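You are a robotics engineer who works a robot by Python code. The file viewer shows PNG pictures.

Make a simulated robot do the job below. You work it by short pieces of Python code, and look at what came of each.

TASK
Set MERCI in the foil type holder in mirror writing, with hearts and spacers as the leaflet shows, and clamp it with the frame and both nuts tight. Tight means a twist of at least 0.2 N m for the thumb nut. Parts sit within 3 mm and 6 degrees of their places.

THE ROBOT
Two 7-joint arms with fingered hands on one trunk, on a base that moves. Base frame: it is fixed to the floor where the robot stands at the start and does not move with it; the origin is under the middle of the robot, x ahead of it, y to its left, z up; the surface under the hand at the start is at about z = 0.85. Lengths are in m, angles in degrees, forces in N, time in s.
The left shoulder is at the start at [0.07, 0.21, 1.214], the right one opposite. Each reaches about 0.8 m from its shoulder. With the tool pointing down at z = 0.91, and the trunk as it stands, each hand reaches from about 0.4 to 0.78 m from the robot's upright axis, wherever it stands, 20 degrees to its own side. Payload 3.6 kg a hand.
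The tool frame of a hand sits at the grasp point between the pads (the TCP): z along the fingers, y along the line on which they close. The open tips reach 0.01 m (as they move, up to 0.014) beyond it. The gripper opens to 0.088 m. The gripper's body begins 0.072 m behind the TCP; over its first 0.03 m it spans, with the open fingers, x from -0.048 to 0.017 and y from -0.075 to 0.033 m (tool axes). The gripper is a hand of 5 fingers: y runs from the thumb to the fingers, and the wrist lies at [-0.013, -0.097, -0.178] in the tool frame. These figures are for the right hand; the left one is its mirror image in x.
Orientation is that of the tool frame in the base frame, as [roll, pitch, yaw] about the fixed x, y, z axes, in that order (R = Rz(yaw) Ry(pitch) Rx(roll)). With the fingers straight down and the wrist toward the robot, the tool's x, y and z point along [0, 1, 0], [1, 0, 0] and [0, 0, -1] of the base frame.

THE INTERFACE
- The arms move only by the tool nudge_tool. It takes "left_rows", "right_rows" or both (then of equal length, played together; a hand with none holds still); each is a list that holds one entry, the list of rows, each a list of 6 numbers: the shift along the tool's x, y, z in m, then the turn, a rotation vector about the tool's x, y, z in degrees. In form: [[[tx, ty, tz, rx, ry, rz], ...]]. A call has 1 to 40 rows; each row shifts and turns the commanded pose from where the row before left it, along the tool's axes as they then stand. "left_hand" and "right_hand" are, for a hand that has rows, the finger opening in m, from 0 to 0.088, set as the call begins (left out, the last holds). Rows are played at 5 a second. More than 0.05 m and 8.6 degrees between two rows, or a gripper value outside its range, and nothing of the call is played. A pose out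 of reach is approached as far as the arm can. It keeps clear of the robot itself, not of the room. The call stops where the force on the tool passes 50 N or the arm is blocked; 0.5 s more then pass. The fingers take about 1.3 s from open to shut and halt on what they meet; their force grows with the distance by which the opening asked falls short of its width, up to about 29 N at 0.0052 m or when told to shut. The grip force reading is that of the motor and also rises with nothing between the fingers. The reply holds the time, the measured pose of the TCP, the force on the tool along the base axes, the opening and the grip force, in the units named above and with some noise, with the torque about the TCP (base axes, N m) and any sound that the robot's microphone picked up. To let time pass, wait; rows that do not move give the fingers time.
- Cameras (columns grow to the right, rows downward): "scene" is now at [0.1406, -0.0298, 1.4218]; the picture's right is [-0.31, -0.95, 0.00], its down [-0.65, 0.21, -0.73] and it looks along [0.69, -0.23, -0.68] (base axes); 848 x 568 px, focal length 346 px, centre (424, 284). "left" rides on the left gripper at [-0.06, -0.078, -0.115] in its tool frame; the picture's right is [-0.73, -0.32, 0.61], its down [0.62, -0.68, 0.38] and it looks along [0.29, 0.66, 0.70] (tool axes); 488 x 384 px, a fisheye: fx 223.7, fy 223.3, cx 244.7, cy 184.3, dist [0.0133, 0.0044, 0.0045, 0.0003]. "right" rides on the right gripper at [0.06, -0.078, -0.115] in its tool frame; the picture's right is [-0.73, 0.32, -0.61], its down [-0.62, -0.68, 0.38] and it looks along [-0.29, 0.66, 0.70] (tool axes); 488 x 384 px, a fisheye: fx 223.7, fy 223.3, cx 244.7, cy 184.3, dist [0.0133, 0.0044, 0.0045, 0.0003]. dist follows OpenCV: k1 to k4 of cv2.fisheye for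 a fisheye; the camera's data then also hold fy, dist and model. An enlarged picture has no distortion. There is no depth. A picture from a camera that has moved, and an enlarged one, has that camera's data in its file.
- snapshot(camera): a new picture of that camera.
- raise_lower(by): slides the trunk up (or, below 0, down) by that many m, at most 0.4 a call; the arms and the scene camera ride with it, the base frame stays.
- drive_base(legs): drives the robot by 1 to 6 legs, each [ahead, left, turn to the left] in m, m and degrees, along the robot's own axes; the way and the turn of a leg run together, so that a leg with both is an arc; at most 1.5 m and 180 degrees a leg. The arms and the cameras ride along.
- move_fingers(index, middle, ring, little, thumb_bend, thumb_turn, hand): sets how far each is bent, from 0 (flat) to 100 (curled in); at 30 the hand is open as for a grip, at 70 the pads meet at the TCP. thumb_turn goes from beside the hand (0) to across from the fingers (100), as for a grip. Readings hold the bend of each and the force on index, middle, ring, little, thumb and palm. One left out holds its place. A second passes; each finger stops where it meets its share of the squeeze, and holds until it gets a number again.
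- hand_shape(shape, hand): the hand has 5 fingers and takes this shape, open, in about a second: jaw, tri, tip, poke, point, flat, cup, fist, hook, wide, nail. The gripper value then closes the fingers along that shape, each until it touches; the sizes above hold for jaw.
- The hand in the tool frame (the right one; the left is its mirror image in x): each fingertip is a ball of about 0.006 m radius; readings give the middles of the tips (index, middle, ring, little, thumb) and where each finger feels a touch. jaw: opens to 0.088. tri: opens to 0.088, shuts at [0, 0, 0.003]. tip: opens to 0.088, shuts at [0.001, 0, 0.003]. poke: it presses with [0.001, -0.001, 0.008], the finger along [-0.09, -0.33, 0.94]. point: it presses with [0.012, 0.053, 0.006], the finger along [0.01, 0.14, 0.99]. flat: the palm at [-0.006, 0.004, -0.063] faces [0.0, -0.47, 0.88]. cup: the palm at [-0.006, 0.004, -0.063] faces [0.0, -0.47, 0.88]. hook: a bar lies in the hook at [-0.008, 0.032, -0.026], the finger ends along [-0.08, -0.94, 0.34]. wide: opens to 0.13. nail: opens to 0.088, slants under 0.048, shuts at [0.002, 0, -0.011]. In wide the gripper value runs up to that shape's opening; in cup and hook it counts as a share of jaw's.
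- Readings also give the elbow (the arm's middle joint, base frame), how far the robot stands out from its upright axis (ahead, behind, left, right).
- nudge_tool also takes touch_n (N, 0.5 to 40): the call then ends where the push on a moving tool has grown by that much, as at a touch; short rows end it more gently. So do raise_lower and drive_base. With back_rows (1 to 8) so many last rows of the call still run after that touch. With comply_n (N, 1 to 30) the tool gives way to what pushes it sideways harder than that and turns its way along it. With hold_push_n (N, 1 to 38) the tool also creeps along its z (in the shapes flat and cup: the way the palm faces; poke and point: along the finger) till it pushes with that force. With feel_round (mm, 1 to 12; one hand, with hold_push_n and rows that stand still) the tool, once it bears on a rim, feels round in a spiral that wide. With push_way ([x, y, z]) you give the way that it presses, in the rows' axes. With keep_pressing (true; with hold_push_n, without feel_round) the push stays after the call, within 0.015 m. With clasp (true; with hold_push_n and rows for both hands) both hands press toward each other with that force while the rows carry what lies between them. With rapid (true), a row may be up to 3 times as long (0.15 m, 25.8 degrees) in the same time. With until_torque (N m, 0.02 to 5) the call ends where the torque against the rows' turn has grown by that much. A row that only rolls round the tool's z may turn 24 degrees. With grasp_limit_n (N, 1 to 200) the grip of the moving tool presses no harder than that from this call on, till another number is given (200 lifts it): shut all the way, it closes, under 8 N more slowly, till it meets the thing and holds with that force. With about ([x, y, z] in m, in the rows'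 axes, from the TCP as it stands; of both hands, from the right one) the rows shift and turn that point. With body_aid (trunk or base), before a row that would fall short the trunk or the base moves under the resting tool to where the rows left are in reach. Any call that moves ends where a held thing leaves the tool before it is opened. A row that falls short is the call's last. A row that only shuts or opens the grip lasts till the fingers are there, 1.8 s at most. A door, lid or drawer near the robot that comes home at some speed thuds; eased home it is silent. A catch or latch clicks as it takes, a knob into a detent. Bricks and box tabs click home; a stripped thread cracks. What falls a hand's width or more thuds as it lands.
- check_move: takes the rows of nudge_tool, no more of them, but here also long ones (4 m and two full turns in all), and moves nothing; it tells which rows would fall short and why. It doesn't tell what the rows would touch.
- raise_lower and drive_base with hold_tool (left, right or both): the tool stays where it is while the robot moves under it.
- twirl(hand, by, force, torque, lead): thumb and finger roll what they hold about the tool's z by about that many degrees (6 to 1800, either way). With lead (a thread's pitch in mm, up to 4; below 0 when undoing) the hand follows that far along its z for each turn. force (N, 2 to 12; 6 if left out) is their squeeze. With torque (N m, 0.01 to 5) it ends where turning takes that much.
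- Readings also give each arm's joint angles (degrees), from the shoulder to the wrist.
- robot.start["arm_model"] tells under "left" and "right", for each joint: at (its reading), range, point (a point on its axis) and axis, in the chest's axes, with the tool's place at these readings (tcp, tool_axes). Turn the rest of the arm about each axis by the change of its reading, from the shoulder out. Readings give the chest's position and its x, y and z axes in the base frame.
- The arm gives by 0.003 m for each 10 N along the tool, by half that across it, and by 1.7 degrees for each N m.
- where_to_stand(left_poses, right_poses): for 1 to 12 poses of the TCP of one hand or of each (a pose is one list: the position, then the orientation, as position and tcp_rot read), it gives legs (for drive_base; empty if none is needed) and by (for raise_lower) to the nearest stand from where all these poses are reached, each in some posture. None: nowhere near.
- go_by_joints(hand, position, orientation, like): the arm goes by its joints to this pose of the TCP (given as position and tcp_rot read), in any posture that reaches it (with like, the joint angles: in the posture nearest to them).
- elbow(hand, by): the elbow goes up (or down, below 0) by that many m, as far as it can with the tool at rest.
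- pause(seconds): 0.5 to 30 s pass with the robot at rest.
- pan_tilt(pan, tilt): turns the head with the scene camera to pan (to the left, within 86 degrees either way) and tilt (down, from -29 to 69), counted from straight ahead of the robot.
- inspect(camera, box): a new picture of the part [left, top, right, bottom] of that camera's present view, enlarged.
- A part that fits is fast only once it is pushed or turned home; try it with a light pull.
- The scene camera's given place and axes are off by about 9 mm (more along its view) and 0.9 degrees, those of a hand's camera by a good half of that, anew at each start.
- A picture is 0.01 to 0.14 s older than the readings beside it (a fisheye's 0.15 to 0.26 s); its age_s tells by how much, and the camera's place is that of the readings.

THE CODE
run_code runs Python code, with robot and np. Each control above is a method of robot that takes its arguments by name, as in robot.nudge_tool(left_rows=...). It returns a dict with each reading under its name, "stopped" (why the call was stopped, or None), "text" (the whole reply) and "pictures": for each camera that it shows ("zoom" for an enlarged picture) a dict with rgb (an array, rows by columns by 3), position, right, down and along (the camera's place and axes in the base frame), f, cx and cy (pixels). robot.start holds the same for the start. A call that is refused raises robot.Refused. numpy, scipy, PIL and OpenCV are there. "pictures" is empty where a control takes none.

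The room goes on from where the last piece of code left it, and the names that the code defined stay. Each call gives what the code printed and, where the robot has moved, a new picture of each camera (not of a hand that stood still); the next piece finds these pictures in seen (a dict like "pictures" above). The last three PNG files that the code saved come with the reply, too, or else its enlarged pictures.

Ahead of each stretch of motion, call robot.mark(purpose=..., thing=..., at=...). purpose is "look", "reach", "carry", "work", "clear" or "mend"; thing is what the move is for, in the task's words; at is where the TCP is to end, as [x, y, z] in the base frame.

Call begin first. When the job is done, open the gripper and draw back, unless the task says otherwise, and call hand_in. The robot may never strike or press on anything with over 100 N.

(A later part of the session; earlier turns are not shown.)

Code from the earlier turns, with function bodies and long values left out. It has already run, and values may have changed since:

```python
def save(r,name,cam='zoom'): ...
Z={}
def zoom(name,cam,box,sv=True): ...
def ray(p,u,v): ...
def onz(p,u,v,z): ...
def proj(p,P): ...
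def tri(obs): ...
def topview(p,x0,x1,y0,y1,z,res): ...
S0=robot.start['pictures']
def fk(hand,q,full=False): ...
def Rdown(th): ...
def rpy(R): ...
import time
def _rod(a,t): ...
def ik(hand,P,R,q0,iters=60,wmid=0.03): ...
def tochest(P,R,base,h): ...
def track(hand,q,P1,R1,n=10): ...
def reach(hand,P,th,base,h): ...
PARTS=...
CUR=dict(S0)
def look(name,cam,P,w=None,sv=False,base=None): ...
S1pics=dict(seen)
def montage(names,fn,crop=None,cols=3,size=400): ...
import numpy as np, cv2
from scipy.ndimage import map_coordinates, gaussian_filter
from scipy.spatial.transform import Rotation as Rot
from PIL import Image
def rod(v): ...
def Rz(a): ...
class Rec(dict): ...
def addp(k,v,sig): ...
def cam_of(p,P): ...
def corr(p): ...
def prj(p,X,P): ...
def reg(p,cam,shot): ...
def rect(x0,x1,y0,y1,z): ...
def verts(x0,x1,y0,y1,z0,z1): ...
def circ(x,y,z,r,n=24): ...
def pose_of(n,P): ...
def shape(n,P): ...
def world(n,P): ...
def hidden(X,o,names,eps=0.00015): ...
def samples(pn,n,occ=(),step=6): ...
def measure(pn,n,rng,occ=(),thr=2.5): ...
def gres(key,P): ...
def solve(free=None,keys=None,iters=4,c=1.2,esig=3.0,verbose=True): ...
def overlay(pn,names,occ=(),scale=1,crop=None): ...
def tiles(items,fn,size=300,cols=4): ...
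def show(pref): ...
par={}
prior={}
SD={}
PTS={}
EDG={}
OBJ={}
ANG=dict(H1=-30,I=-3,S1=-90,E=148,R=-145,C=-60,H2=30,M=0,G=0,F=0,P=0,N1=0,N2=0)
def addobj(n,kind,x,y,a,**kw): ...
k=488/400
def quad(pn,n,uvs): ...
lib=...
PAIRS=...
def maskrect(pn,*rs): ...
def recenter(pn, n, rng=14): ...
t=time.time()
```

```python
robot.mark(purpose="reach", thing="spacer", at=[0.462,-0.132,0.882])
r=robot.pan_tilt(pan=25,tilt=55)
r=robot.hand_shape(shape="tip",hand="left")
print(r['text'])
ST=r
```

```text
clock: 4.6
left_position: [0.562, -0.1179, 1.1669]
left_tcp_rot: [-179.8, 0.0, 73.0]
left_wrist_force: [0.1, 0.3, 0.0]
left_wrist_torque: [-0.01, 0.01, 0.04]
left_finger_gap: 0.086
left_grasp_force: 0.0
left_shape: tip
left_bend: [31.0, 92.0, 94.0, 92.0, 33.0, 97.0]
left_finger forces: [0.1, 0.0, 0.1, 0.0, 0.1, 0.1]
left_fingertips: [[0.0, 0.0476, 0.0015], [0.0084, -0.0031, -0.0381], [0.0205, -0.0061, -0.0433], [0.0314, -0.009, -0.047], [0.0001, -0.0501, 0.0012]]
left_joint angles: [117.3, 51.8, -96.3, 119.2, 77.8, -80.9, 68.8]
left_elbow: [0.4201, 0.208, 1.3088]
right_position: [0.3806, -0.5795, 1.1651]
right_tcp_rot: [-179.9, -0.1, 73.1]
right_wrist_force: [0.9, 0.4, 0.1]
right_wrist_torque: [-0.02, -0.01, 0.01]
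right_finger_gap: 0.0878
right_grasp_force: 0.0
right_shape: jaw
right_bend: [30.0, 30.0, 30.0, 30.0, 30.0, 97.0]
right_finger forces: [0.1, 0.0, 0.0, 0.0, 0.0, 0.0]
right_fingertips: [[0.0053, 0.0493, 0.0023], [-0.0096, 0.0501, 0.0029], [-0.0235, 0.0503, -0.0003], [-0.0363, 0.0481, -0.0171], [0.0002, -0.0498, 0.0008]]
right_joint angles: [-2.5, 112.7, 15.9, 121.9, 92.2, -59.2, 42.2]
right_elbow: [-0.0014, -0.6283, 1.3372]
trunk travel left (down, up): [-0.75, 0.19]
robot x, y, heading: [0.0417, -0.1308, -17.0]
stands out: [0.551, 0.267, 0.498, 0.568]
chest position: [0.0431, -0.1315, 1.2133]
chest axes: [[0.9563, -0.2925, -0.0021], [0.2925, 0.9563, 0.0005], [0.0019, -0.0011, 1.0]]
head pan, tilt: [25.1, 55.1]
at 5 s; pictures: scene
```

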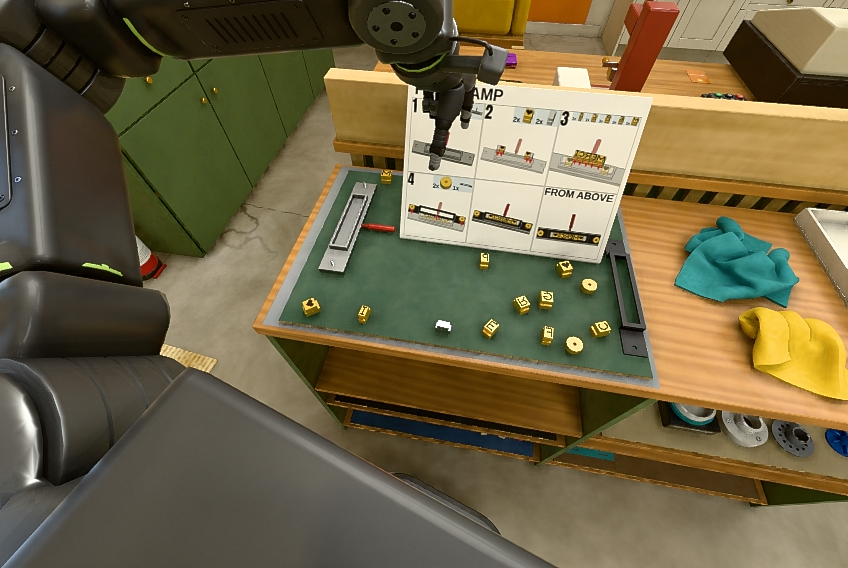

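```python
lib2=r'''
from scipy.interpolate import PchipInterpolator
from scipy.spatial.transform import Slerp
def pose(st=None,hand='left'):
    st=st or ST
    return np.array(st[hand+'_position'],float),Rot.from_euler('xyz',st[hand+'_tcp_rot'],degrees=True).as_matrix()
def Rtool(th,lean=0,pitch=0):
    # lean: about the pinch line; positive leans the hand toward the tool's -x (left hand: camera side)
    return Rdown(th)@Rot.from_euler('y',lean,degrees=True).as_matrix()@Rot.from_euler('x',pitch,degrees=True).as_matrix()
def path(way,start=None,hand='left',vmax=0.035,wmax=7.5,ease=True,smooth=True):
    P0,R0=start or pose(hand=hand)
    Ps=np.array([P0]+[w[0] for w in way],float);Rs=[R0]
    for w in way: Rs.append(w[1] if w[1] is not None else Rs[-1])
    Rs=Rot.from_matrix(np.array(Rs))
    ang=np.degrees((Rs[:-1].inv()*Rs[1:]).magnitude());dl=np.linalg.norm(np.diff(Ps,axis=0),axis=1)
    vs=np.array([w[2] if len(w)>2 else vmax for w in way])
    seg=np.maximum(np.maximum(dl/vs,ang/wmax),1e-3);s=np.r_[0,np.cumsum(seg)]
    f=PchipInterpolator(s,Ps,axis=0) if smooth and len(way)>1 else (lambda t:np.stack([np.interp(t,s,Ps[:,i]) for i in range(3)],-1))
    sl=Slerp(s,Rs);n=max(1,int(np.ceil(s[-1]-1e-6)))
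    while True:
        w=np.ones(n+(1 if ease and n>2 else 0))
        if ease and n>2: w[0]=0.6;w[-1]=0.4
        t=np.minimum(np.cumsum(w)/w.sum()*s[-1],s[-1]);PP=f(t);RR=sl(t).as_matrix()
        rows=[];p,R=P0,R0
        for a,b in zip(PP,RR):
            rows.append(np.r_[R.T@(a-p),Rot.from_matrix(R.T@b).as_rotvec(degrees=True)]);p,R=a,b
        rows=np.array(rows)
        if np.linalg.norm(rows[:,:3],axis=1).max()<0.049 and np.linalg.norm(rows[:,3:],axis=1).max()<8.5: break
        n+=1
    return rows.tolist(),PP,RR
def brief(r,hand='left'):
    P,R=pose(r,hand)
    print('t',r['clock'],'pos',P,'rot',r[hand+'_tcp_rot'],'F',r[hand+'_wrist_force'],'T',r[hand+'_wrist_torque'],'gap',r[hand+'_finger_gap'],'grip',r[hand+'_grasp_force'],'ff',r[hand+'_finger forces'],'stopped',r['stopped'])
    print('   tips',r[hand+'_fingertips'][0],r[hand+'_fingertips'][4],'q',r[hand+'_joint angles'],'chest',r['chest position'])
    known=set(robot.start.keys())
    for l in r['text'].splitlines():
        if l.split(':')[0] not in known and not l.startswith('at '): print('   |',l)
def go(way,hand='left',grip=None,still=0,start=None,vmax=0.035,wmax=7.5,ease=True,smooth=True,**kw):
    global ST
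    rows=path(way,start=start,hand=hand,vmax=vmax,wmax=wmax,ease=ease,smooth=smooth)[0] if way else []
    rows=rows+[[0]*6]*still
    a={hand+'_rows':[rows]}
    if grip is not None: a[hand+'_hand']=grip
    r=robot.nudge_tool(**a,**kw);ST=r;LOG.append({k:v for k,v in r.items() if k!='pictures'});CUR.update(r['pictures']);brief(r,hand)
    return r
def chk(way,hand='left',**kw):
    rows,PP,RR=path(way,hand=hand,**kw)
    r=robot.check_move(**{hand+'_rows':[rows]});print(len(rows),'rows:',r['text']);return rows,PP,RR
def shot(name,cam,P,sh,w=None,sv=False):
    z=look(name,cam,P,w=w,sv=sv);reg(z,cam,sh);return z
def fresh(*cams):
    for c in cams: CUR[c]=robot.snapshot(camera=c)['pictures'][c]
def cen(n,z=0.011):
    t,R=pose_of(n,par);return t+R@np.array([0,0,z])
def addview(pn,n,coarse=12,occ=()):
    b=recenter(pn,n,coarse)
    if b is None: print(pn,n,'not seen');return
    pts=world(n,par)[1];k='c' if 'c' in pts else None
    if k is None:
        uv=prj(Z[pn],np.array(list(pts.values())),par);H,W=Z[pn]['rgb'].shape[:2];k=list(pts)[int(np.argmin(np.linalg.norm(uv-[W/2,H/2],axis=1)))]
    c=prj(Z[pn],pts[k][None],par)[0];PTS[(pn,n)]={k:tuple(c+b[1:])};print(pn,n,np.round(b,1),end='; ')
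    if (pn,n) not in PAIRS: PAIRS.append((pn,n))
    OCC[(pn,n)]=tuple(occ);NEW.append((pn,n))
def refit(rngs=(4,3,2),free=None,allv=False):
    global NEW
    solve(iters=2,free=free,verbose=False)
    for k in NEW: PTS.pop(k,None)
    for rng in rngs:
        for pn,n in (PAIRS if allv else NEW): measure(pn,n,rng,OCC.get((pn,n),()))
        solve(iters=2,free=free,verbose=False)
    print('\nfit',{k[0]+':'+k[1]:(len(EDG[k][0]),round(float(np.median(np.abs(gres(('e',)+k,par)))),2)) for k in NEW if k in EDG and len(EDG[k][0])})
    NEW=[]
'''
open('movelib.py','w').write(lib2);exec(lib2);LOG=[];OCC={};NEW=[]
for k in list(PTS):
    if k[0][1] in 'lr' and k in EDG and list(PTS[k])==['c']: PTS.pop(k)
# nuts: the body's lower rim stands above the mat
lib=lib.replace("circ(0,0,0,r)","circ(0,0,P['n.b'],r)");exec(lib);addp('n.b',0.002,0.002)
fresh('scene','left')
for n in ['H1','I','S1','E','R','C','H2','M','N1','N2']:
    shot('c_'+n,'scene',cen(n),'C');addview('c_'+n,n)
shot('c_hn','scene',[0.60,0.103,0.87],'C');addview('c_hn','HO');shot('c_hf','scene',[0.76,0.103,0.87],'C');addview('c_hf','HO')
refit(allv=True)
show(['scene','left.','right']);show(['z0','lb','lt','hb','ht','hs','w.','h.','n.']);show(['S1','H1','HO','S2'])
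tgt=np.array([par['S1.x'],par['S1.y'],par['z0']+0.017+0.006+0.035])
rows,PP,RR=chk([(tgt,Rtool(par['S1.a']))])
```

```text
c_H1 H1 [14.8 -6.   1. ]; c_I I [14.6 -5.   2. ]; c_S1 S1 [14.1 -7.   1. ]; c_E E [14.7 -6.   1. ]; c_R R [14.7 -6.   2. ]; c_C C [14.5 -6.   2. ]; c_H2 H2 [14.6 -6.   1. ]; c_M M [14.8 -4.   0. ]; c_N1 N1 [15. -5.  1.]; c_N2 N2 [15. -6.  1.]; c_hn HO [14. -5.  1.]; c_hf HO [14.2 -5.   1. ]; 
fit {'c_H1:H1': (104, 0.32), 'c_I:I': (76, 0.22), 'c_S1:S1': (75, 0.27), 'c_E:E': (87, 0.22), 'c_R:R': (90, 0.24), 'c_C:C': (96, 0.25), 'c_H2:H2': (89, 0.17), 'c_M:M': (71, 0.2), 'c_N1:N1': (50, 0.16), 'c_N2:N2': (67, 0.18), 'c_hn:HO': (527, 0.19), 'c_hf:HO': (482, 0.22)}
scene.t0=7.52(0.82)  scene.r0=0.49(0.06)  scene.t1=-1.55(1.32)  scene.r1=-0.36(0.08)  scene.t2=-14.31(1.39)  scene.r2=-0.53(0.09)  left.t0=2.99(1.72)  left.r0=0.21(0.09)  left.t1=1.47(1.05)  left.r1=-0.20(0.08)  left.t2=-3.72(1.32)  left.r2=0.66(0.09)  right.t0=-2.67(1.27)  right.r0=0.52(0.11)  right.t1=0.89(1.53)  right.r1=-0.62(0.11)  right.t2=3.83(1.45)  right.r2=-0.09(0.11)
z0=860.39(1.79)  lb=27.51(0.10)  lt=20.54(0.09)  hb=10.73(0.12)  ht=21.55(0.11)  hs=18.90(0.24)  w.H=19.63(0.13)  w.I=11.58(0.12)  w.S=11.63(0.15)  w.E=16.60(0.14)  w.R=18.61(0.18)  w.C=17.60(0.16)  w.M=23.51(0.22)  w.G=20.57(0.21)  w.F=14.59(0.19)  w.P=15.70(0.20)  h.L=269.15(0.71)  h.W=51.36(0.14)  h.hp=11.77(0.13)  h.Lo=163.71(0.47)  h.Wo=37.76(0.11)  h.Li=155.04(0.46)  h.Wi=29.40(0.10)  h.hw=23.73(0.13)  h.sp=242.09(0.81)  h.sh=24.83(0.40)  h.hf=11.94(0.17)  n.r=13.60(0.07)  n.h=14.51(0.25)  n.rh=3.25(0.11)  n.b=2.68(0.33)
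H1.x=463.22(1.37)  H1.y=113.49(1.32)  H1.a=-52.77(0.34)  S1.x=459.78(1.26)  S1.y=-132.43(1.12)  S1.a=-96.95(0.49)  S2.x=826.63(2.33)  S2.y=-472.74(1.86)  S2.a=-23.78(1.25)  HO.x=685.04(1.83)  HO.y=100.90(1.58)  HO.a=-0.99(0.10)
12 rows: every row is in reach
left fingertips at the last pose, as now bent (base frame): [[0.454, -0.179, 0.917], [0.468, -0.13, 0.957], [0.481, -0.128, 0.964], [0.492, -0.127, 0.966], [0.466, -0.082, 0.918]]
at 5 s; pictures: scene, 120_zoom.png, 121_zoom.png, 122_zoom.png
```

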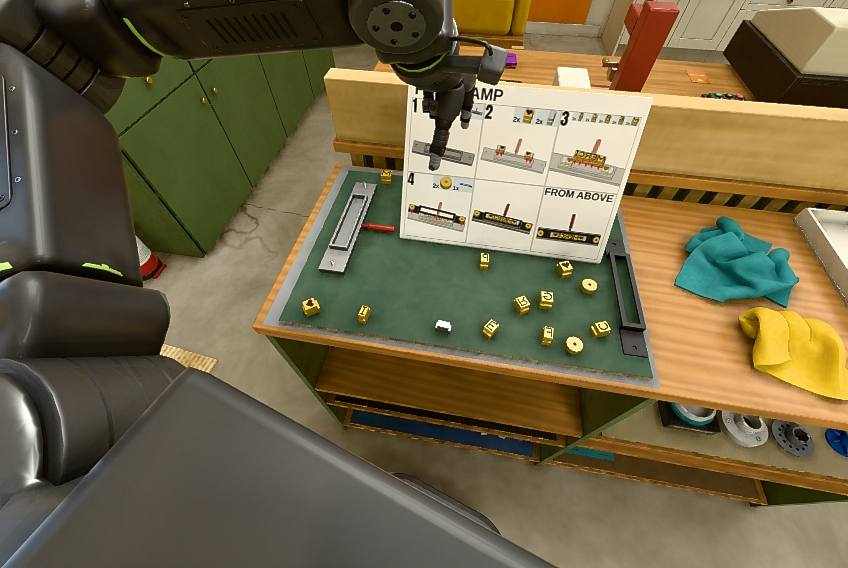

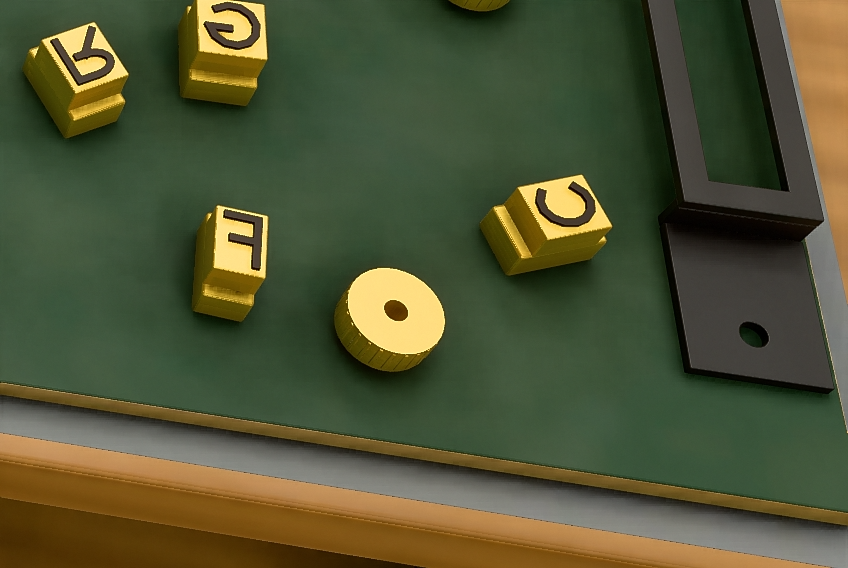

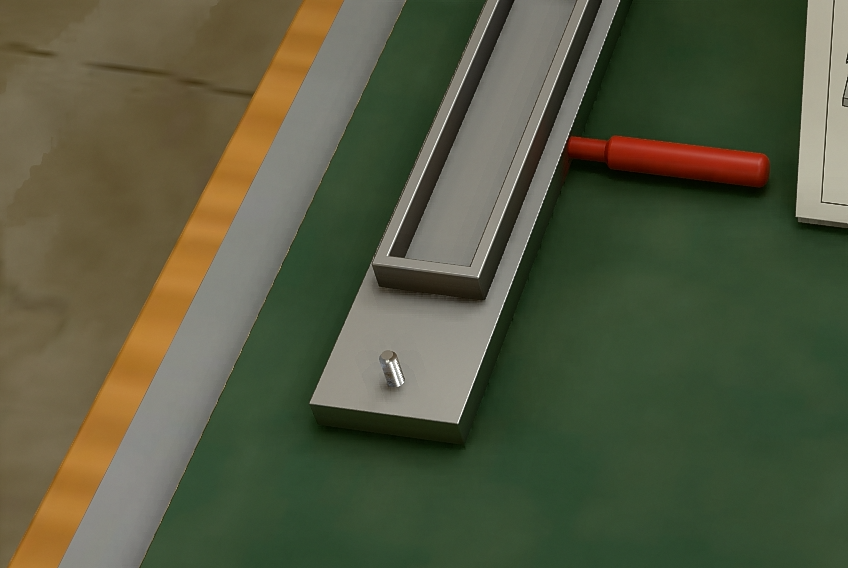

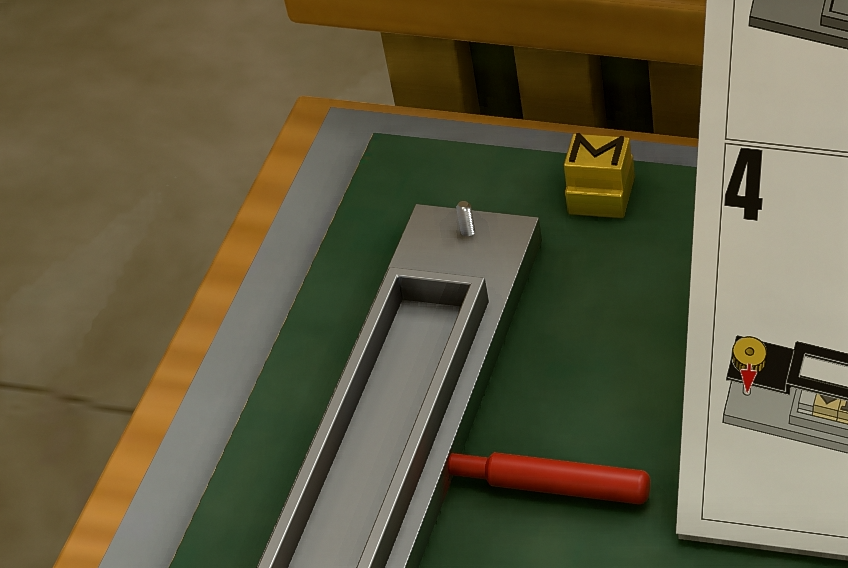

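```python
robot.mark(purpose="reach", thing="spacer", at=[0.460,-0.132,0.882])
tgt=np.array([par['S1.x'],par['S1.y'],0.912])
r=go([(tgt,Rtool(par['S1.a']))],grip=0.032,still=1)
print('target',tgt,rpy(Rtool(par['S1.a'])))
fresh('left','scene')
shot('dl_S1','left',cen('S1'));
```

```text
t 8.2 pos [ 0.4614 -0.1315  0.9121] rot [179.9, 0.1, -7.0] F [-0.5, 0.2, 0.1] T [-0.03, 0.02, 0.02] gap 0.0317 grip 0.0 ff [0.0, 0.0, 0.1, 0.0, 0.0, 0.0] stopped None
   tips [0.0004, 0.0217, 0.0032] [-0.0003, -0.0227, 0.003] q [87.5, 57.4, -111.9, 120.3, 91.3, -34.8, -24.2] chest [0.0431, -0.1314, 1.2136]
   | left joints allow a turn about the tool's z of: [170.0, -80.0]
target [ 0.4598 -0.1324  0.912 ] [180.       0.      -6.9497]
Traceback (most recent call last):
  File "code22", line 6, in <module>
    shot('dl_S1','left',cen('S1'));
    ~~~~^^^^^^^^^^^^^^^^^^^^^^^^^^
TypeError: shot() missing 1 required positional argument: 'sh'
at 8 s; pictures: scene, left
```

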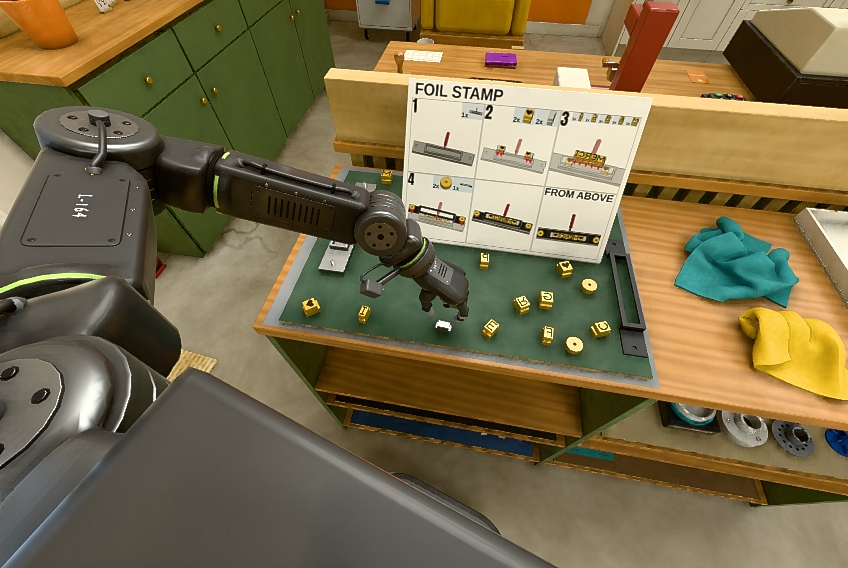

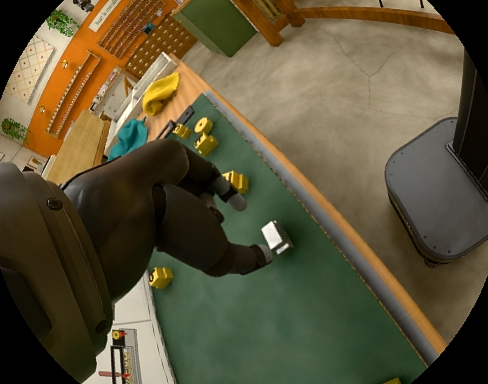

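```python
for n in ['S1','P','N2','F']:
    shot('dl_'+n,'left',cen(n),'D');addview('dl_'+n,n,16)
shot('d_S1','scene',cen('S1',0.03),'D');addview('d_S1','S1')
refit()
show(['scene','left.','D_']);show(['z0','hs','S1','HO'])
def tipsw(st=None,hand='left'):
    st=st or ST;P,R=pose(st,hand);t=np.array(st[hand+'_fingertips']);return P+t[[0,4]]@R.T
def drawballs(im,pn,C,r=0.006,scale=1,off=(0,0)):
    p=Z[pn];o,R=cam_of(p,par)
    for c in C:
        d=(c-o)/np.linalg.norm(c-o);a=np.cross(d,[0.3,0.2,1]);a/=np.linalg.norm(a);b=np.cross(d,a)
        t=np.linspace(0,2*np.pi,40);uv=prj(p,c+r*(np.cos(t)[:,None]*a+np.sin(t)[:,None]*b),par)
        for u,v in uv: cv2.circle(im,(int(((u-off[0]+.5)*scale-.5)*16),int(((v-off[1]+.5)*scale-.5)*16)),14,(0,255,255),-1,cv2.LINE_AA,4)
    return im
shot('dl_tips','left',pose()[0],'D',w=110)
a=drawballs(overlay('dl_tips',['S1'],scale=1.6),'dl_tips',tipsw(),scale=1.6)
b=drawballs(overlay('d_S1',['S1'],scale=2,crop=[224,84,624,474]),'d_S1',tipsw(),scale=2,off=(224,84))
Image.fromarray(np.hstack([a[:780],b[:780]])).save('t1.png')
tiles([('dl_'+n,n) for n in ['S1','P','N2','F']],'t2.png')
```

```text
dl_S1 S1 [13.8 11.  11. ]; dl_P P [13.3  4.   7. ]; dl_N2 N2 [14.3  7.   6. ]; dl_F F [14.  7.  7.]; d_S1 S1 [13.9 -2.   0. ]; 
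fit {'dl_S1:S1': (160, 0.39), 'dl_P:P': (89, 0.3), 'dl_N2:N2': (53, 0.15), 'dl_F:F': (94, 0.38), 'd_S1:S1': (77, 0.22)}
scene.t0=6.99(0.48)  scene.r0=0.52(0.05)  scene.t1=-2.28(1.01)  scene.r1=-0.39(0.06)  scene.t2=-15.25(1.15)  scene.r2=-0.56(0.07)  left.t0=1.32(0.94)  left.r0=0.24(0.06)  left.t1=1.56(0.63)  left.r1=-0.27(0.07)  left.t2=-3.76(1.08)  left.r2=0.61(0.07)  D_left.t0=-0.12(0.28)  D_left.r0=0.06(0.05)  D_left.t1=-0.05(0.30)  D_left.r1=-0.02(0.05)  D_left.t2=-0.05(0.28)  D_left.r2=-0.01(0.05)  D_scene.t0=0.08(0.28)  D_scene.r0=0.00(0.04)  D_scene.t1=-0.01(0.28)  D_scene.r1=0.03(0.04)  D_scene.t2=-0.01(0.30)  D_scene.r2=-0.00(0.06)
z0=860.36(1.56)  hs=19.04(0.17)  S1.x=460.86(0.39)  S1.y=-131.59(0.40)  S1.a=-96.96(0.30)  HO.x=686.63(0.60)  HO.y=102.54(0.60)  HO.a=-0.93(0.08)
at 8 s; pictures: t1.png, t2.png
```

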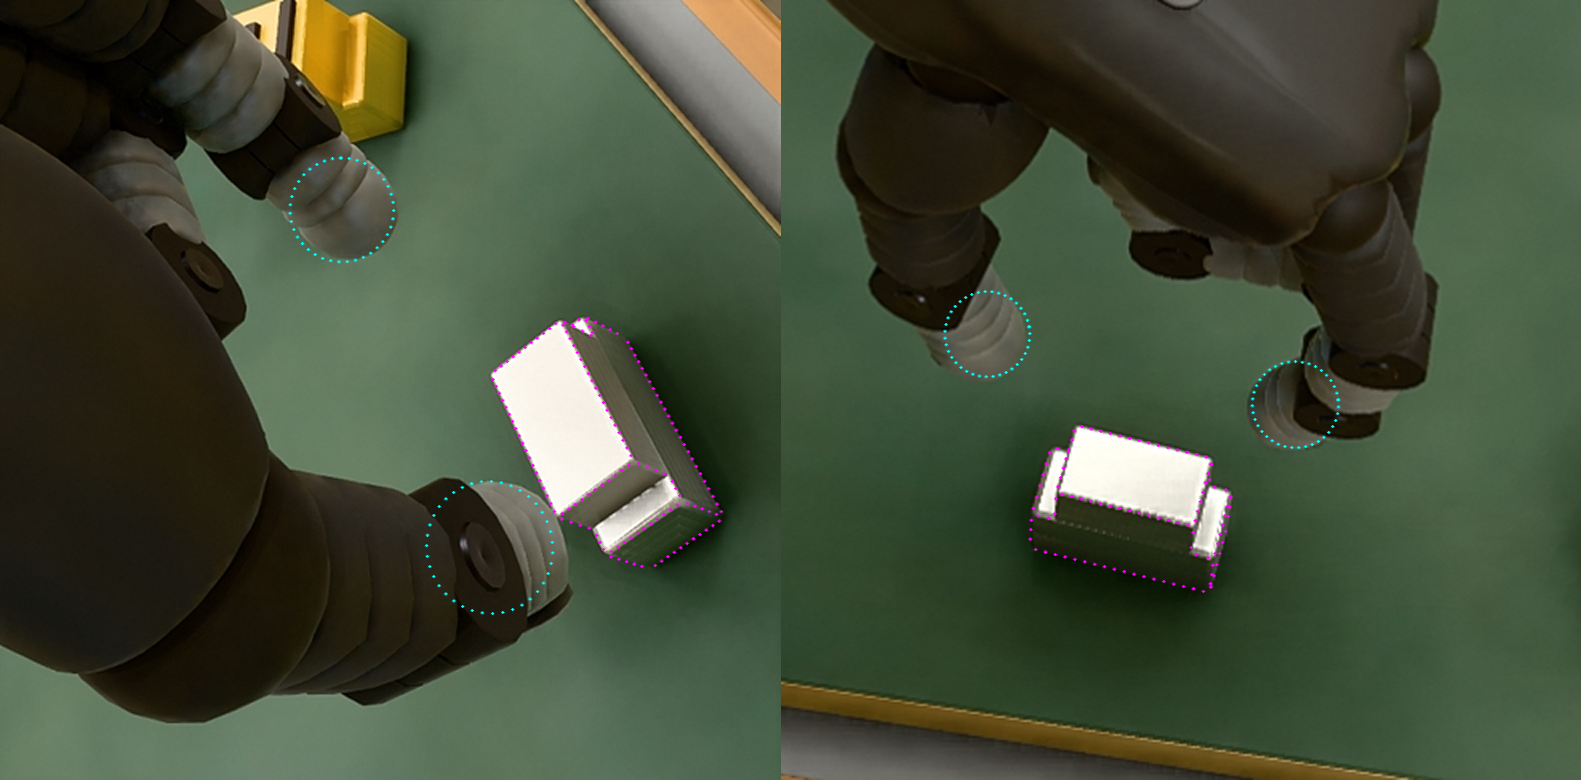

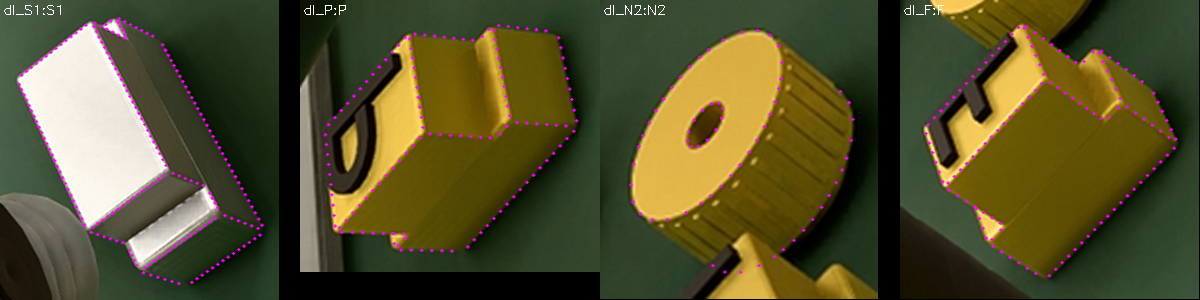

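```python
lib=lib.replace("""    o=OBJ[n]
    if o.get('parent'):""","""    o=OBJ[n]
    if o['kind']=='pt': return o['P'],np.eye(3)
    if o.get('parent'):""").replace("    if k=='block':   #","    if k=='pt': return np.zeros((1,2,3)),[],{'c':[0,0,0]}\n    if k=='block':   #")
exec(lib)
tw=tipsw()
OBJ['ptI_D']=dict(kind='pt',P=tw[0]);OBJ['ptT_D']=dict(kind='pt',P=tw[1])
PTS[('dl_tips','ptI_D')]=dict(c=(344/1.6-.2,210/1.6-.2))
PTS[('d_S1','ptI_D')]=dict(c=((1292-781)/2+224-.25,404/2+84-.25));PTS[('d_S1','ptT_D')]=dict(c=((987-781)/2+224-.25,334/2+84-.25))
solve(iters=2);show(['left.','z0','S1','HO'])
TIP=np.array([0,-0.0005,0.0032])
def grasp_pose(n,h,th=None,lean=0,pitch=0,up=0):
    R=Rtool(par[n+'.a'] if th is None else th,lean,pitch);return cen(n,h+up)-R@TIP,R
P,R=grasp_pose('S1',0.0178);print(P)
r=go([(P,R)],vmax=0.012,still=1,touch_n=4)
```

```text
n 12199 median|r| 0.227
left.t0=1.15(0.40)  left.r0=0.25(0.06)  left.t1=1.42(0.36)  left.r1=-0.26(0.06)  left.t2=-3.88(0.51)  left.r2=0.61(0.06)  z0=860.56(0.58)  S1.x=460.88(0.28)  S1.y=-131.68(0.28)  S1.a=-96.97(0.29)  HO.x=686.71(0.53)  HO.y=102.45(0.45)  HO.a=-0.94(0.07)
[ 0.4608 -0.1322  0.8816]
t 10.0 pos [ 0.4606 -0.1322  0.8824] rot [179.9, 0.1, -7.0] F [-0.1, -1.0, 0.2] T [0.01, 0.01, 0.01] gap 0.0317 grip 0.1 ff [0.1, 0.0, 0.0, 0.0, 0.0, 0.0] stopped None
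   tips [0.0004, 0.0217, 0.0032] [-0.0003, -0.0227, 0.003] q [85.3, 55.6, -114.9, 118.0, 88.8, -30.7, -24.5] chest [0.0431, -0.1314, 1.2132]
   | left joints allow a turn about the tool's z of: [180.0, 0.0]
at 10 s; pictures: scene, left
```

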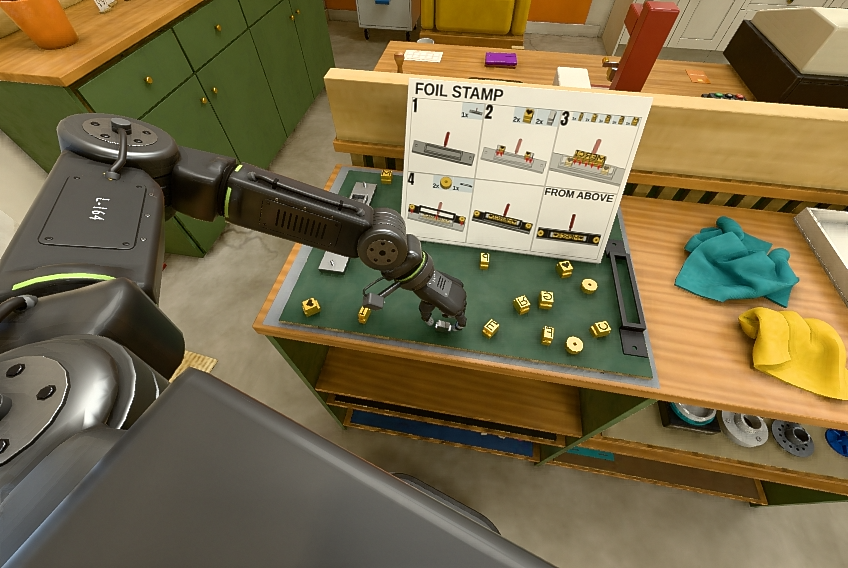

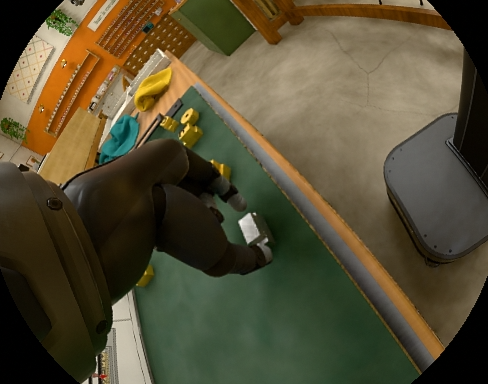

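```python
r=go([(P,R)],still=1)
r=go([],grip=0.0,still=3,grasp_limit_n=12)
fresh('left','scene')
shot('el_S1','left',cen('S1'),'E');shot('e_S1','scene',cen('S1',0.02),'E')
a=drawballs(overlay('el_S1',['S1'],scale=1.6),'el_S1',tipsw(),scale=1.6)
b=drawballs(overlay('e_S1',['S1'],scale=2,crop=[224,84,624,474]),'e_S1',tipsw(),scale=2,off=(224,84))
Image.fromarray(np.hstack([a[:780],b[:780]])).save('t1.png')
```

```text
t 10.6 pos [ 0.4603 -0.1328  0.8804] rot [179.9, -0.4, -7.1] F [-0.4, -0.2, 0.5] T [0.02, -0.04, 0.01] gap 0.0317 grip 0.1 ff [0.1, 0.0, 0.0, 0.0, 0.0, 0.1] stopped None
   tips [0.0004, 0.0217, 0.0032] [-0.0003, -0.0227, 0.003] q [85.2, 55.4, -115.1, 118.0, 87.5, -30.5, -23.6] chest [0.0431, -0.1315, 1.2132]
   | left joints allow a turn about the tool's z of: [180.0, 0.0]
t 12.4 pos [ 0.4603 -0.1327  0.8803] rot [179.9, -0.5, -7.1] F [0.5, 0.9, 0.3] T [-0.03, -0.04, 0.0] gap 0.0185 grip 12.5 ff [10.4, 0.0, 0.1, 0.0, 10.5, 0.0] stopped None
   tips [-0.0007, 0.0139, 0.0029] [-0.0005, -0.0142, 0.0018] q [85.2, 55.4, -115.1, 118.0, 87.4, -30.5, -23.5] chest [0.0431, -0.1314, 1.2132]
   | left_mean force: [-0.09, -0.03, -0.05]
   | left_touch: [[-0.0014, 0.011, 0.0036], -, -, -, [-0.0001, -0.0099, 0.002]]
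   | right_mean force: [-0.12, -0.11, 0.07]
   | left joints allow a turn about the tool's z of: [180.0, 0.0]
at 12 s; pictures: scene, left, t1.png
```

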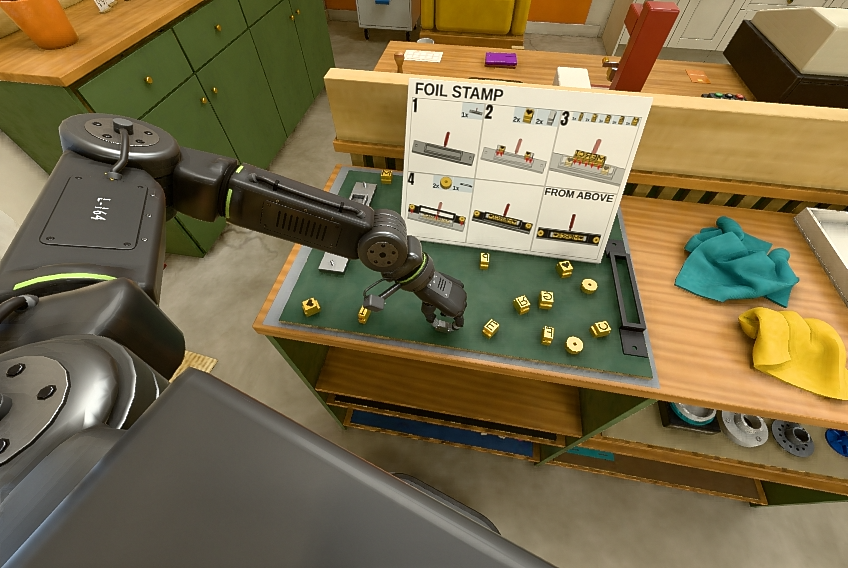

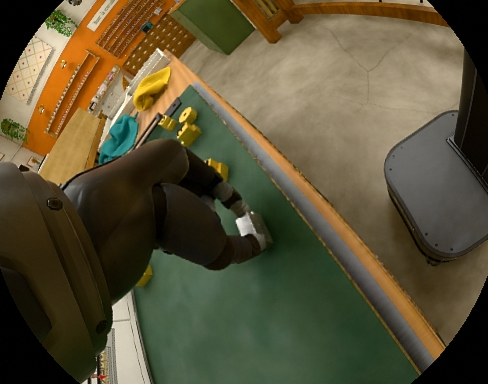

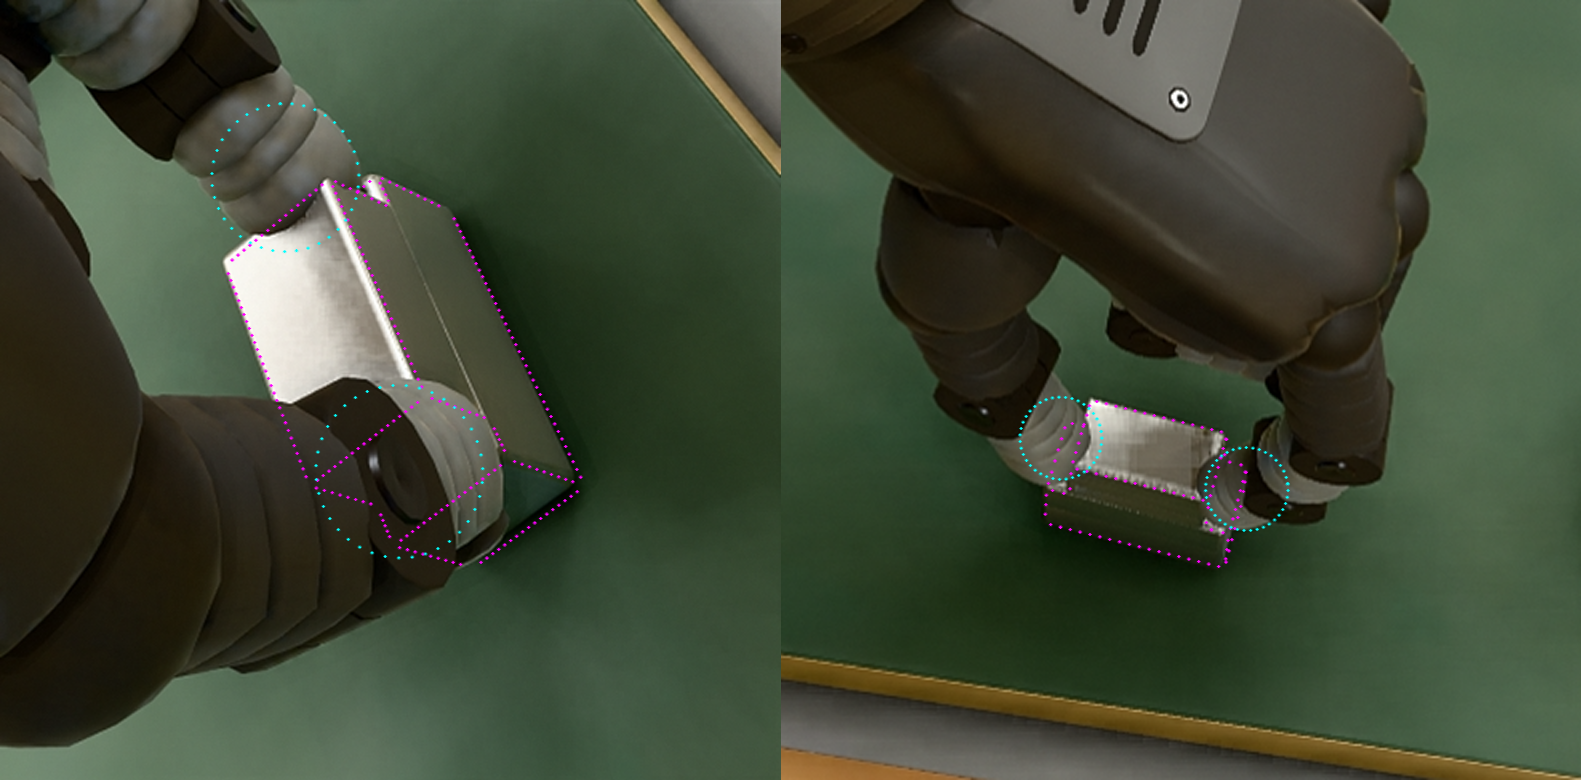

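```python
CMD=(np.array([0.4606,-0.1325,0.8808]),Rtool(-97.03,-0.15))
def blend(A,B,a):
    return A[0]+a*(B[0]-A[0]),Rot.from_rotvec(a*Rot.from_matrix(B[1]@A[1].T).as_rotvec()).as_matrix()@A[1]
def mv(way,alpha=0.3,**kw):
    global CMD
    r=go(way,start=CMD,**kw)
    R=CMD[1]
    for w in way:
        if w[1] is not None: R=w[1]
    if way: CMD=(np.array(way[-1][0],float),R)
    M=pose()
    print('   err mm',(M[0]-CMD[0])*1000,'deg',Rot.from_matrix(M[1]@CMD[1].T).as_rotvec(degrees=True))
    CMD=M if r['stopped'] else blend(CMD,M,alpha if way else 0)
    return r
def hol(u,v,z):
    t,R=pose_of('HO',par);return t+R@np.array([u,v,z])
def inhand_from_table(n):
    P,R=pose();t,Rb=pose_of(n,par);return R.T@(t-P),R.T@Rb
def tool_for(IH,t,Rb):
    R=Rb@IH[1].T;return t-R@IH[0],R
IH=inhand_from_table('S1');print(IH[0],rpy(IH[1]))
Rb=Rz(par['HO.a']-90)
Pt,Rt=tool_for(IH,hol(-0.0776+0.006+0.003,0,0.024+0.006),Rb);print(Pt,rpy(Rt))
robot.mark(purpose="carry", thing="spacer", at=list(tool_for(IH,hol(-0.0716,0,0.012),Rb)[0]))
P0=CMD[0]
way=[(P0+[0,0,0.02],None,0.015),(P0*0.6+Pt*0.4+[0,0,0.05],None),(Pt+[-0.008,-0.012,0.018],Rt),(Pt,Rt,0.012)]
r=mv(way,still=2)
fresh('left','scene')
```

```text
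[ 0.0003 -0.0011  0.0197] [179.5002  -0.1011  89.8701]
[0.6176 0.1025 0.9103] [179.9     -0.5     -1.0678]
t 16.6 pos [0.6156 0.1033 0.9121] rot [-179.9, -0.9, -0.8] F [0.6, -1.0, 0.2] T [0.0, -0.02, 0.02] gap 0.0173 grip 11.7 ff [10.3, 0.1, 0.1, 0.1, 10.4, 0.0] stopped None
   tips [-0.0001, 0.0154, 0.0031] [-0.0005, -0.0142, 0.0018] q [83.8, 72.6, -104.9, 80.6, 131.3, -58.1, -84.5] chest [0.0446, -0.1305, 1.2144]
   | left_mean force: [-0.13, 0.07, -0.05]
   | left_touch: [[0.0002, 0.0108, 0.0034], -, -, -, [-0.0001, -0.0099, 0.0021]]
   | right_mean force: [-0.05, 0.16, 0.12]
   | left joints allow a turn about the tool's z of: [40.0, -40.0]
   err mm [-2.0462  0.8016  1.8   ] deg [ 0.1934 -0.4032  0.2702]
at 17 s; pictures: scene, left
```

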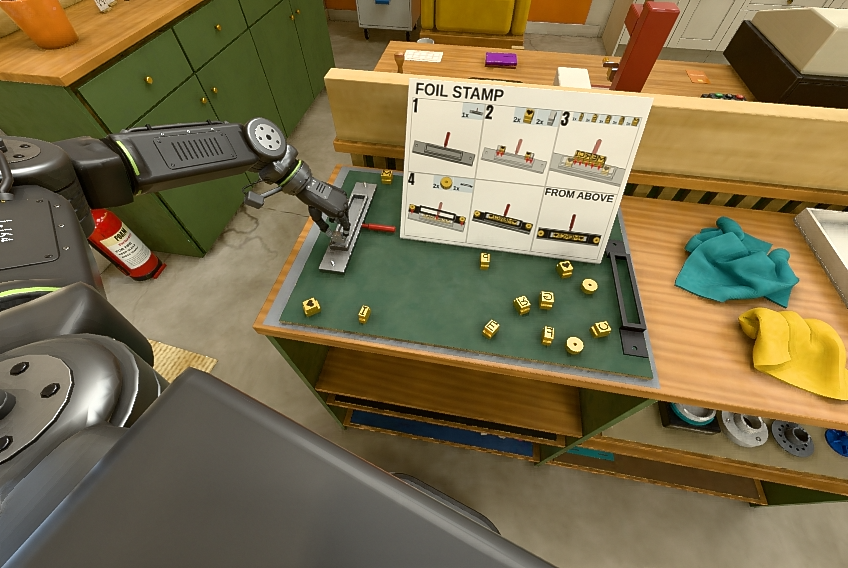

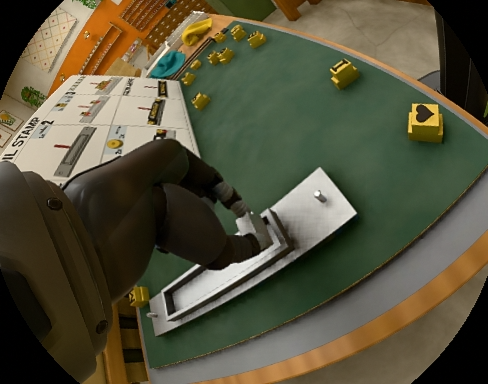

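```python
def zoom2fish(pn,uv):
    z=Z[pn];f=CUR['left']
    uv=np.array(uv,float);d=(uv[:,:1]+.5-z['cx'])/z['f']*z['right']+(uv[:,1:]+.5-z['cy'])/z['f']*z['down']+z['along']
    q=dict(f);q.update(position=z['position'],right=z['right'],down=z['down'],along=z['along'])
    return proj(q,z['position']+d)
th=zoom2fish('el_S1',np.array([(0,130),(100,250),(145,390),(290,395),(345,370),(435,374),(486,411),(511,468),(516,533),(474,576),(244,681),(80,754)])/1.6)
ix=zoom2fish('el_S1',np.array([(90,100),(165,165),(220,235),(265,246),(330,208),(367,195),(368,148),(295,66),(236,0)])/1.6)
print(th.round(),ix.round())
HANDPOLY=[np.vstack([th,[[200,274],[160,256],[135,285],[112,305],[108,384],[0,384],[0,160],[60,180]]]),np.vstack([ix,[[205,156],[183,137],[155,137],[100,160],[50,185],[160,200]]]),np.array([[185,185],[222,212],[226,226],[215,230],[180,200]])]
def handmask(pn):
    z=Z[pn];H,W=z['rgb'].shape[:2]
    if z['cam']=='left':
        m=np.zeros((384*4,488*4),np.uint8)
        for pl in HANDPOLY: cv2.fillPoly(m,[(pl*4).round().astype(np.int32)],1)
        U,V=np.meshgrid(np.arange(W),np.arange(H));f=zoom2fish(pn,np.stack([U.ravel(),V.ravel()],1))*4
        z['mask']=m[np.clip(f[:,1].round().astype(int),0,384*4-1),np.clip(f[:,0].round().astype(int),0,488*4-1)].reshape(H,W).astype(bool)
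    else:
        P,R=pose();t=np.array(ST['left_fingertips']);m=np.zeros((H,W),np.uint8);o,_=cam_of(z,par)
        ch=[[(t[0],.0075),(t[0]+[0,.010,-.007],.0085),(t[0]+[0,.019,-.024],.010),([-0.003,.025,-.062],.014)],[(t[4],.008),(t[4]+[0,-.010,-.008],.009),(t[4]+[0,-.018,-.03],.012),([0,-.035,-.06],.02)],
            [([0.004,-.02,-.085],.035),([.013,-.097,-.178],.04)],[([0.025,0.005,-.06],.026),([0.005,0.005,-.06],.026)],[([-.06,-.078,-.115],.024),([-.01,-.09,-.15],.01)]]
        for c in ch:
            for (a,ra),(b,rb) in zip(c[:-1],c[1:]):
                for s in np.linspace(0,1,12):
                    X=P+R@(np.array(a)*(1-s)+np.array(b)*s);r=ra*(1-s)+rb*s
                    d=(X-o)/np.linalg.norm(X-o);e=np.cross(d,[0.3,0.2,1]);e/=np.linalg.norm(e);g=np.cross(d,e);tt=np.linspace(0,6.28,16)
                    cv2.fillConvexPoly(m,np.clip(prj(z,X+r*(np.cos(tt)[:,None]*e+np.sin(tt)[:,None]*g),par),-5000,5000).round().astype(np.int32),1)
        z['mask']=m.astype(bool)
def addfree(name,kind,t,R,sig=(0.001,0.001,0.001,3,1.5,3),**kw):
    # free 6-dof copy of a part, about the pose (t,R)
    OBJ[name]=dict(kind=kind,parent=(lambda P,t=np.array(t),R=np.array(R):(t,R)),**kw)
    for k,s in zip(['x','y','z','rx','ry','a'],sig): addp(name+'.'+k,0,s)
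def rel(n):
    t,R=pose_of(n,par);th,Rh=pose_of('HO',par);e=Rot.from_matrix(Rh.T@R).as_euler('zyx',degrees=True)
    up=Rh.T@R[:,2];yaw=np.degrees(np.arctan2(*(Rh.T@R[:,0])[[1,0]]))
    return Rh.T@(t-th)*1000,np.array([np.degrees(up[0]),np.degrees(up[1]),yaw])
def panel(items,fn,H=640):
    ims=[]
    for pn,names,crop in items:
        h=(crop[3]-crop[1]) if crop else Z[pn]['rgb'].shape[0]
        im=Z[pn]['rgb'].copy();x0=y0=0
        if crop: x0,y0=crop[:2];im=im[crop[1]:crop[3],crop[0]:crop[2]]
        s=H/h;im=cv2.resize(im,None,fx=s,fy=s,interpolation=cv2.INTER_CUBIC)
        for k,n in enumerate(names):
            I,Tt,uv,d=samples(pn,n,[m for m in names if m!=n],step=6)
            for u,v in uv: cv2.circle(im,(int(((u-x0+.5)*s-.5)*16),int(((v-y0+.5)*s-.5)*16)),15,[(255,0,255),(0,255,255),(255,60,0),(0,90,255)][k%4],-1,cv2.LINE_AA,4)
        ims.append(im[:H])
    Image.fromarray(np.hstack(ims)).save(fn)
P,R=pose();addfree('S1@F','block',P+R@IH[0],R@IH[1],w='S')
shot('fl_b','left',cen('S1@F',0.003),'F');shot('fl_n','left',hol(-0.11,0,0.015),'F');shot('fl_f','left',hol(0.08,0,0.02),'F');shot('f_b','scene',cen('S1@F',0.0),'F');shot('f_f','scene',hol(0.08,0,0.02),'F')
for pn in ['fl_b','fl_n','fl_f','f_b','f_f']: handmask(pn)
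for pn in ['fl_n','fl_f','f_b','f_f']: addview(pn,'HO',8,occ=['S1@F'])
for n in ['I','H1']: shot('fl_'+n,'left',cen(n),'F');addview('fl_'+n,n,10)
shot('fl_M','left',cen('M'),'F');handmask('fl_M')
refit()
addview('fl_b','HO',3,occ=['S1@F']);addview('fl_b','S1@F',8);addview('f_b','S1@F',4)
refit(rngs=(6,4,3,2))
show(['left.','F_','z0','HO','S1@F']);print(rel('S1@F'))
panel([('fl_b',['S1@F','HO'],None),('f_b',['S1@F','HO'],[274,134,574,434])],'t1.png')
```

```text
[[211. 206.]
 [222. 220.]
 [227. 235.]
 [243. 235.]
 [249. 233.]
 [259. 233.]
 [265. 237.]
 [267. 243.]
 [268. 250.]
 [263. 254.]
 [238. 265.]
 [221. 272.]] [[221. 203.]
 [229. 210.]
 [235. 218.]
 [240. 219.]
 [248. 215.]
 [252. 214.]
 [252. 209.]
 [244. 199.]
 [237. 192.]]
fl_n HO [12.3 -2.   8. ]; fl_f HO [13.6  0.   4. ]; f_b HO [12.2 -1.   0. ]; f_f HO [13.1 -1.   0. ]; fl_I I [14.5 -1.  10. ]; fl_H1 H1 [14.4 -5.  10. ]; 
fit {'fl_n:HO': (235, 0.41), 'fl_f:HO': (293, 0.43), 'f_b:HO': (478, 0.29), 'f_f:HO': (296, 0.16), 'fl_I:I': (113, 0.4), 'fl_H1:H1': (144, 0.43)}
fl_b HO [11.4 -1.   0. ]; fl_b S1@F [11.6  0.  -1. ]; f_b S1@F [11.5  4.   3. ]; 
fit {'fl_b:HO': (197, 0.54), 'fl_b:S1@F': (91, 0.2), 'f_b:S1@F': (41, 0.36)}
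left.t0=0.70(0.34)  left.r0=0.31(0.05)  left.t1=1.20(0.31)  left.r1=-0.22(0.05)  left.t2=-4.24(0.46)  left.r2=0.58(0.05)  z0=860.27(0.48)  HO.x=687.35(0.36)  HO.y=102.31(0.33)  HO.a=-0.98(0.05)  S1@F.x=0.84(0.38)  S1@F.y=0.51(0.34)  S1@F.z=-1.13(0.54)  S1@F.rx=-0.38(0.42)  S1@F.ry=0.89(1.20)  S1@F.a=-0.67(0.66)  F_left.t0=-0.15(0.24)  F_left.r0=0.08(0.05)  F_left.t1=-0.36(0.26)  F_left.r1=0.02(0.05)  F_left.t2=-0.55(0.21)  F_left.r2=-0.10(0.04)  F_scene.t0=0.02(0.28)  F_scene.r0=-0.01(0.03)  F_scene.t1=-0.03(0.28)  F_scene.r1=0.02(0.03)  F_scene.t2=0.04(0.29)  F_scene.r2=-0.00(0.05)
(array([-70.647 ,   0.0789,  30.9668]), array([ -0.0203,  -1.0919, -90.3552]))
at 17 s; pictures: t1.png
```

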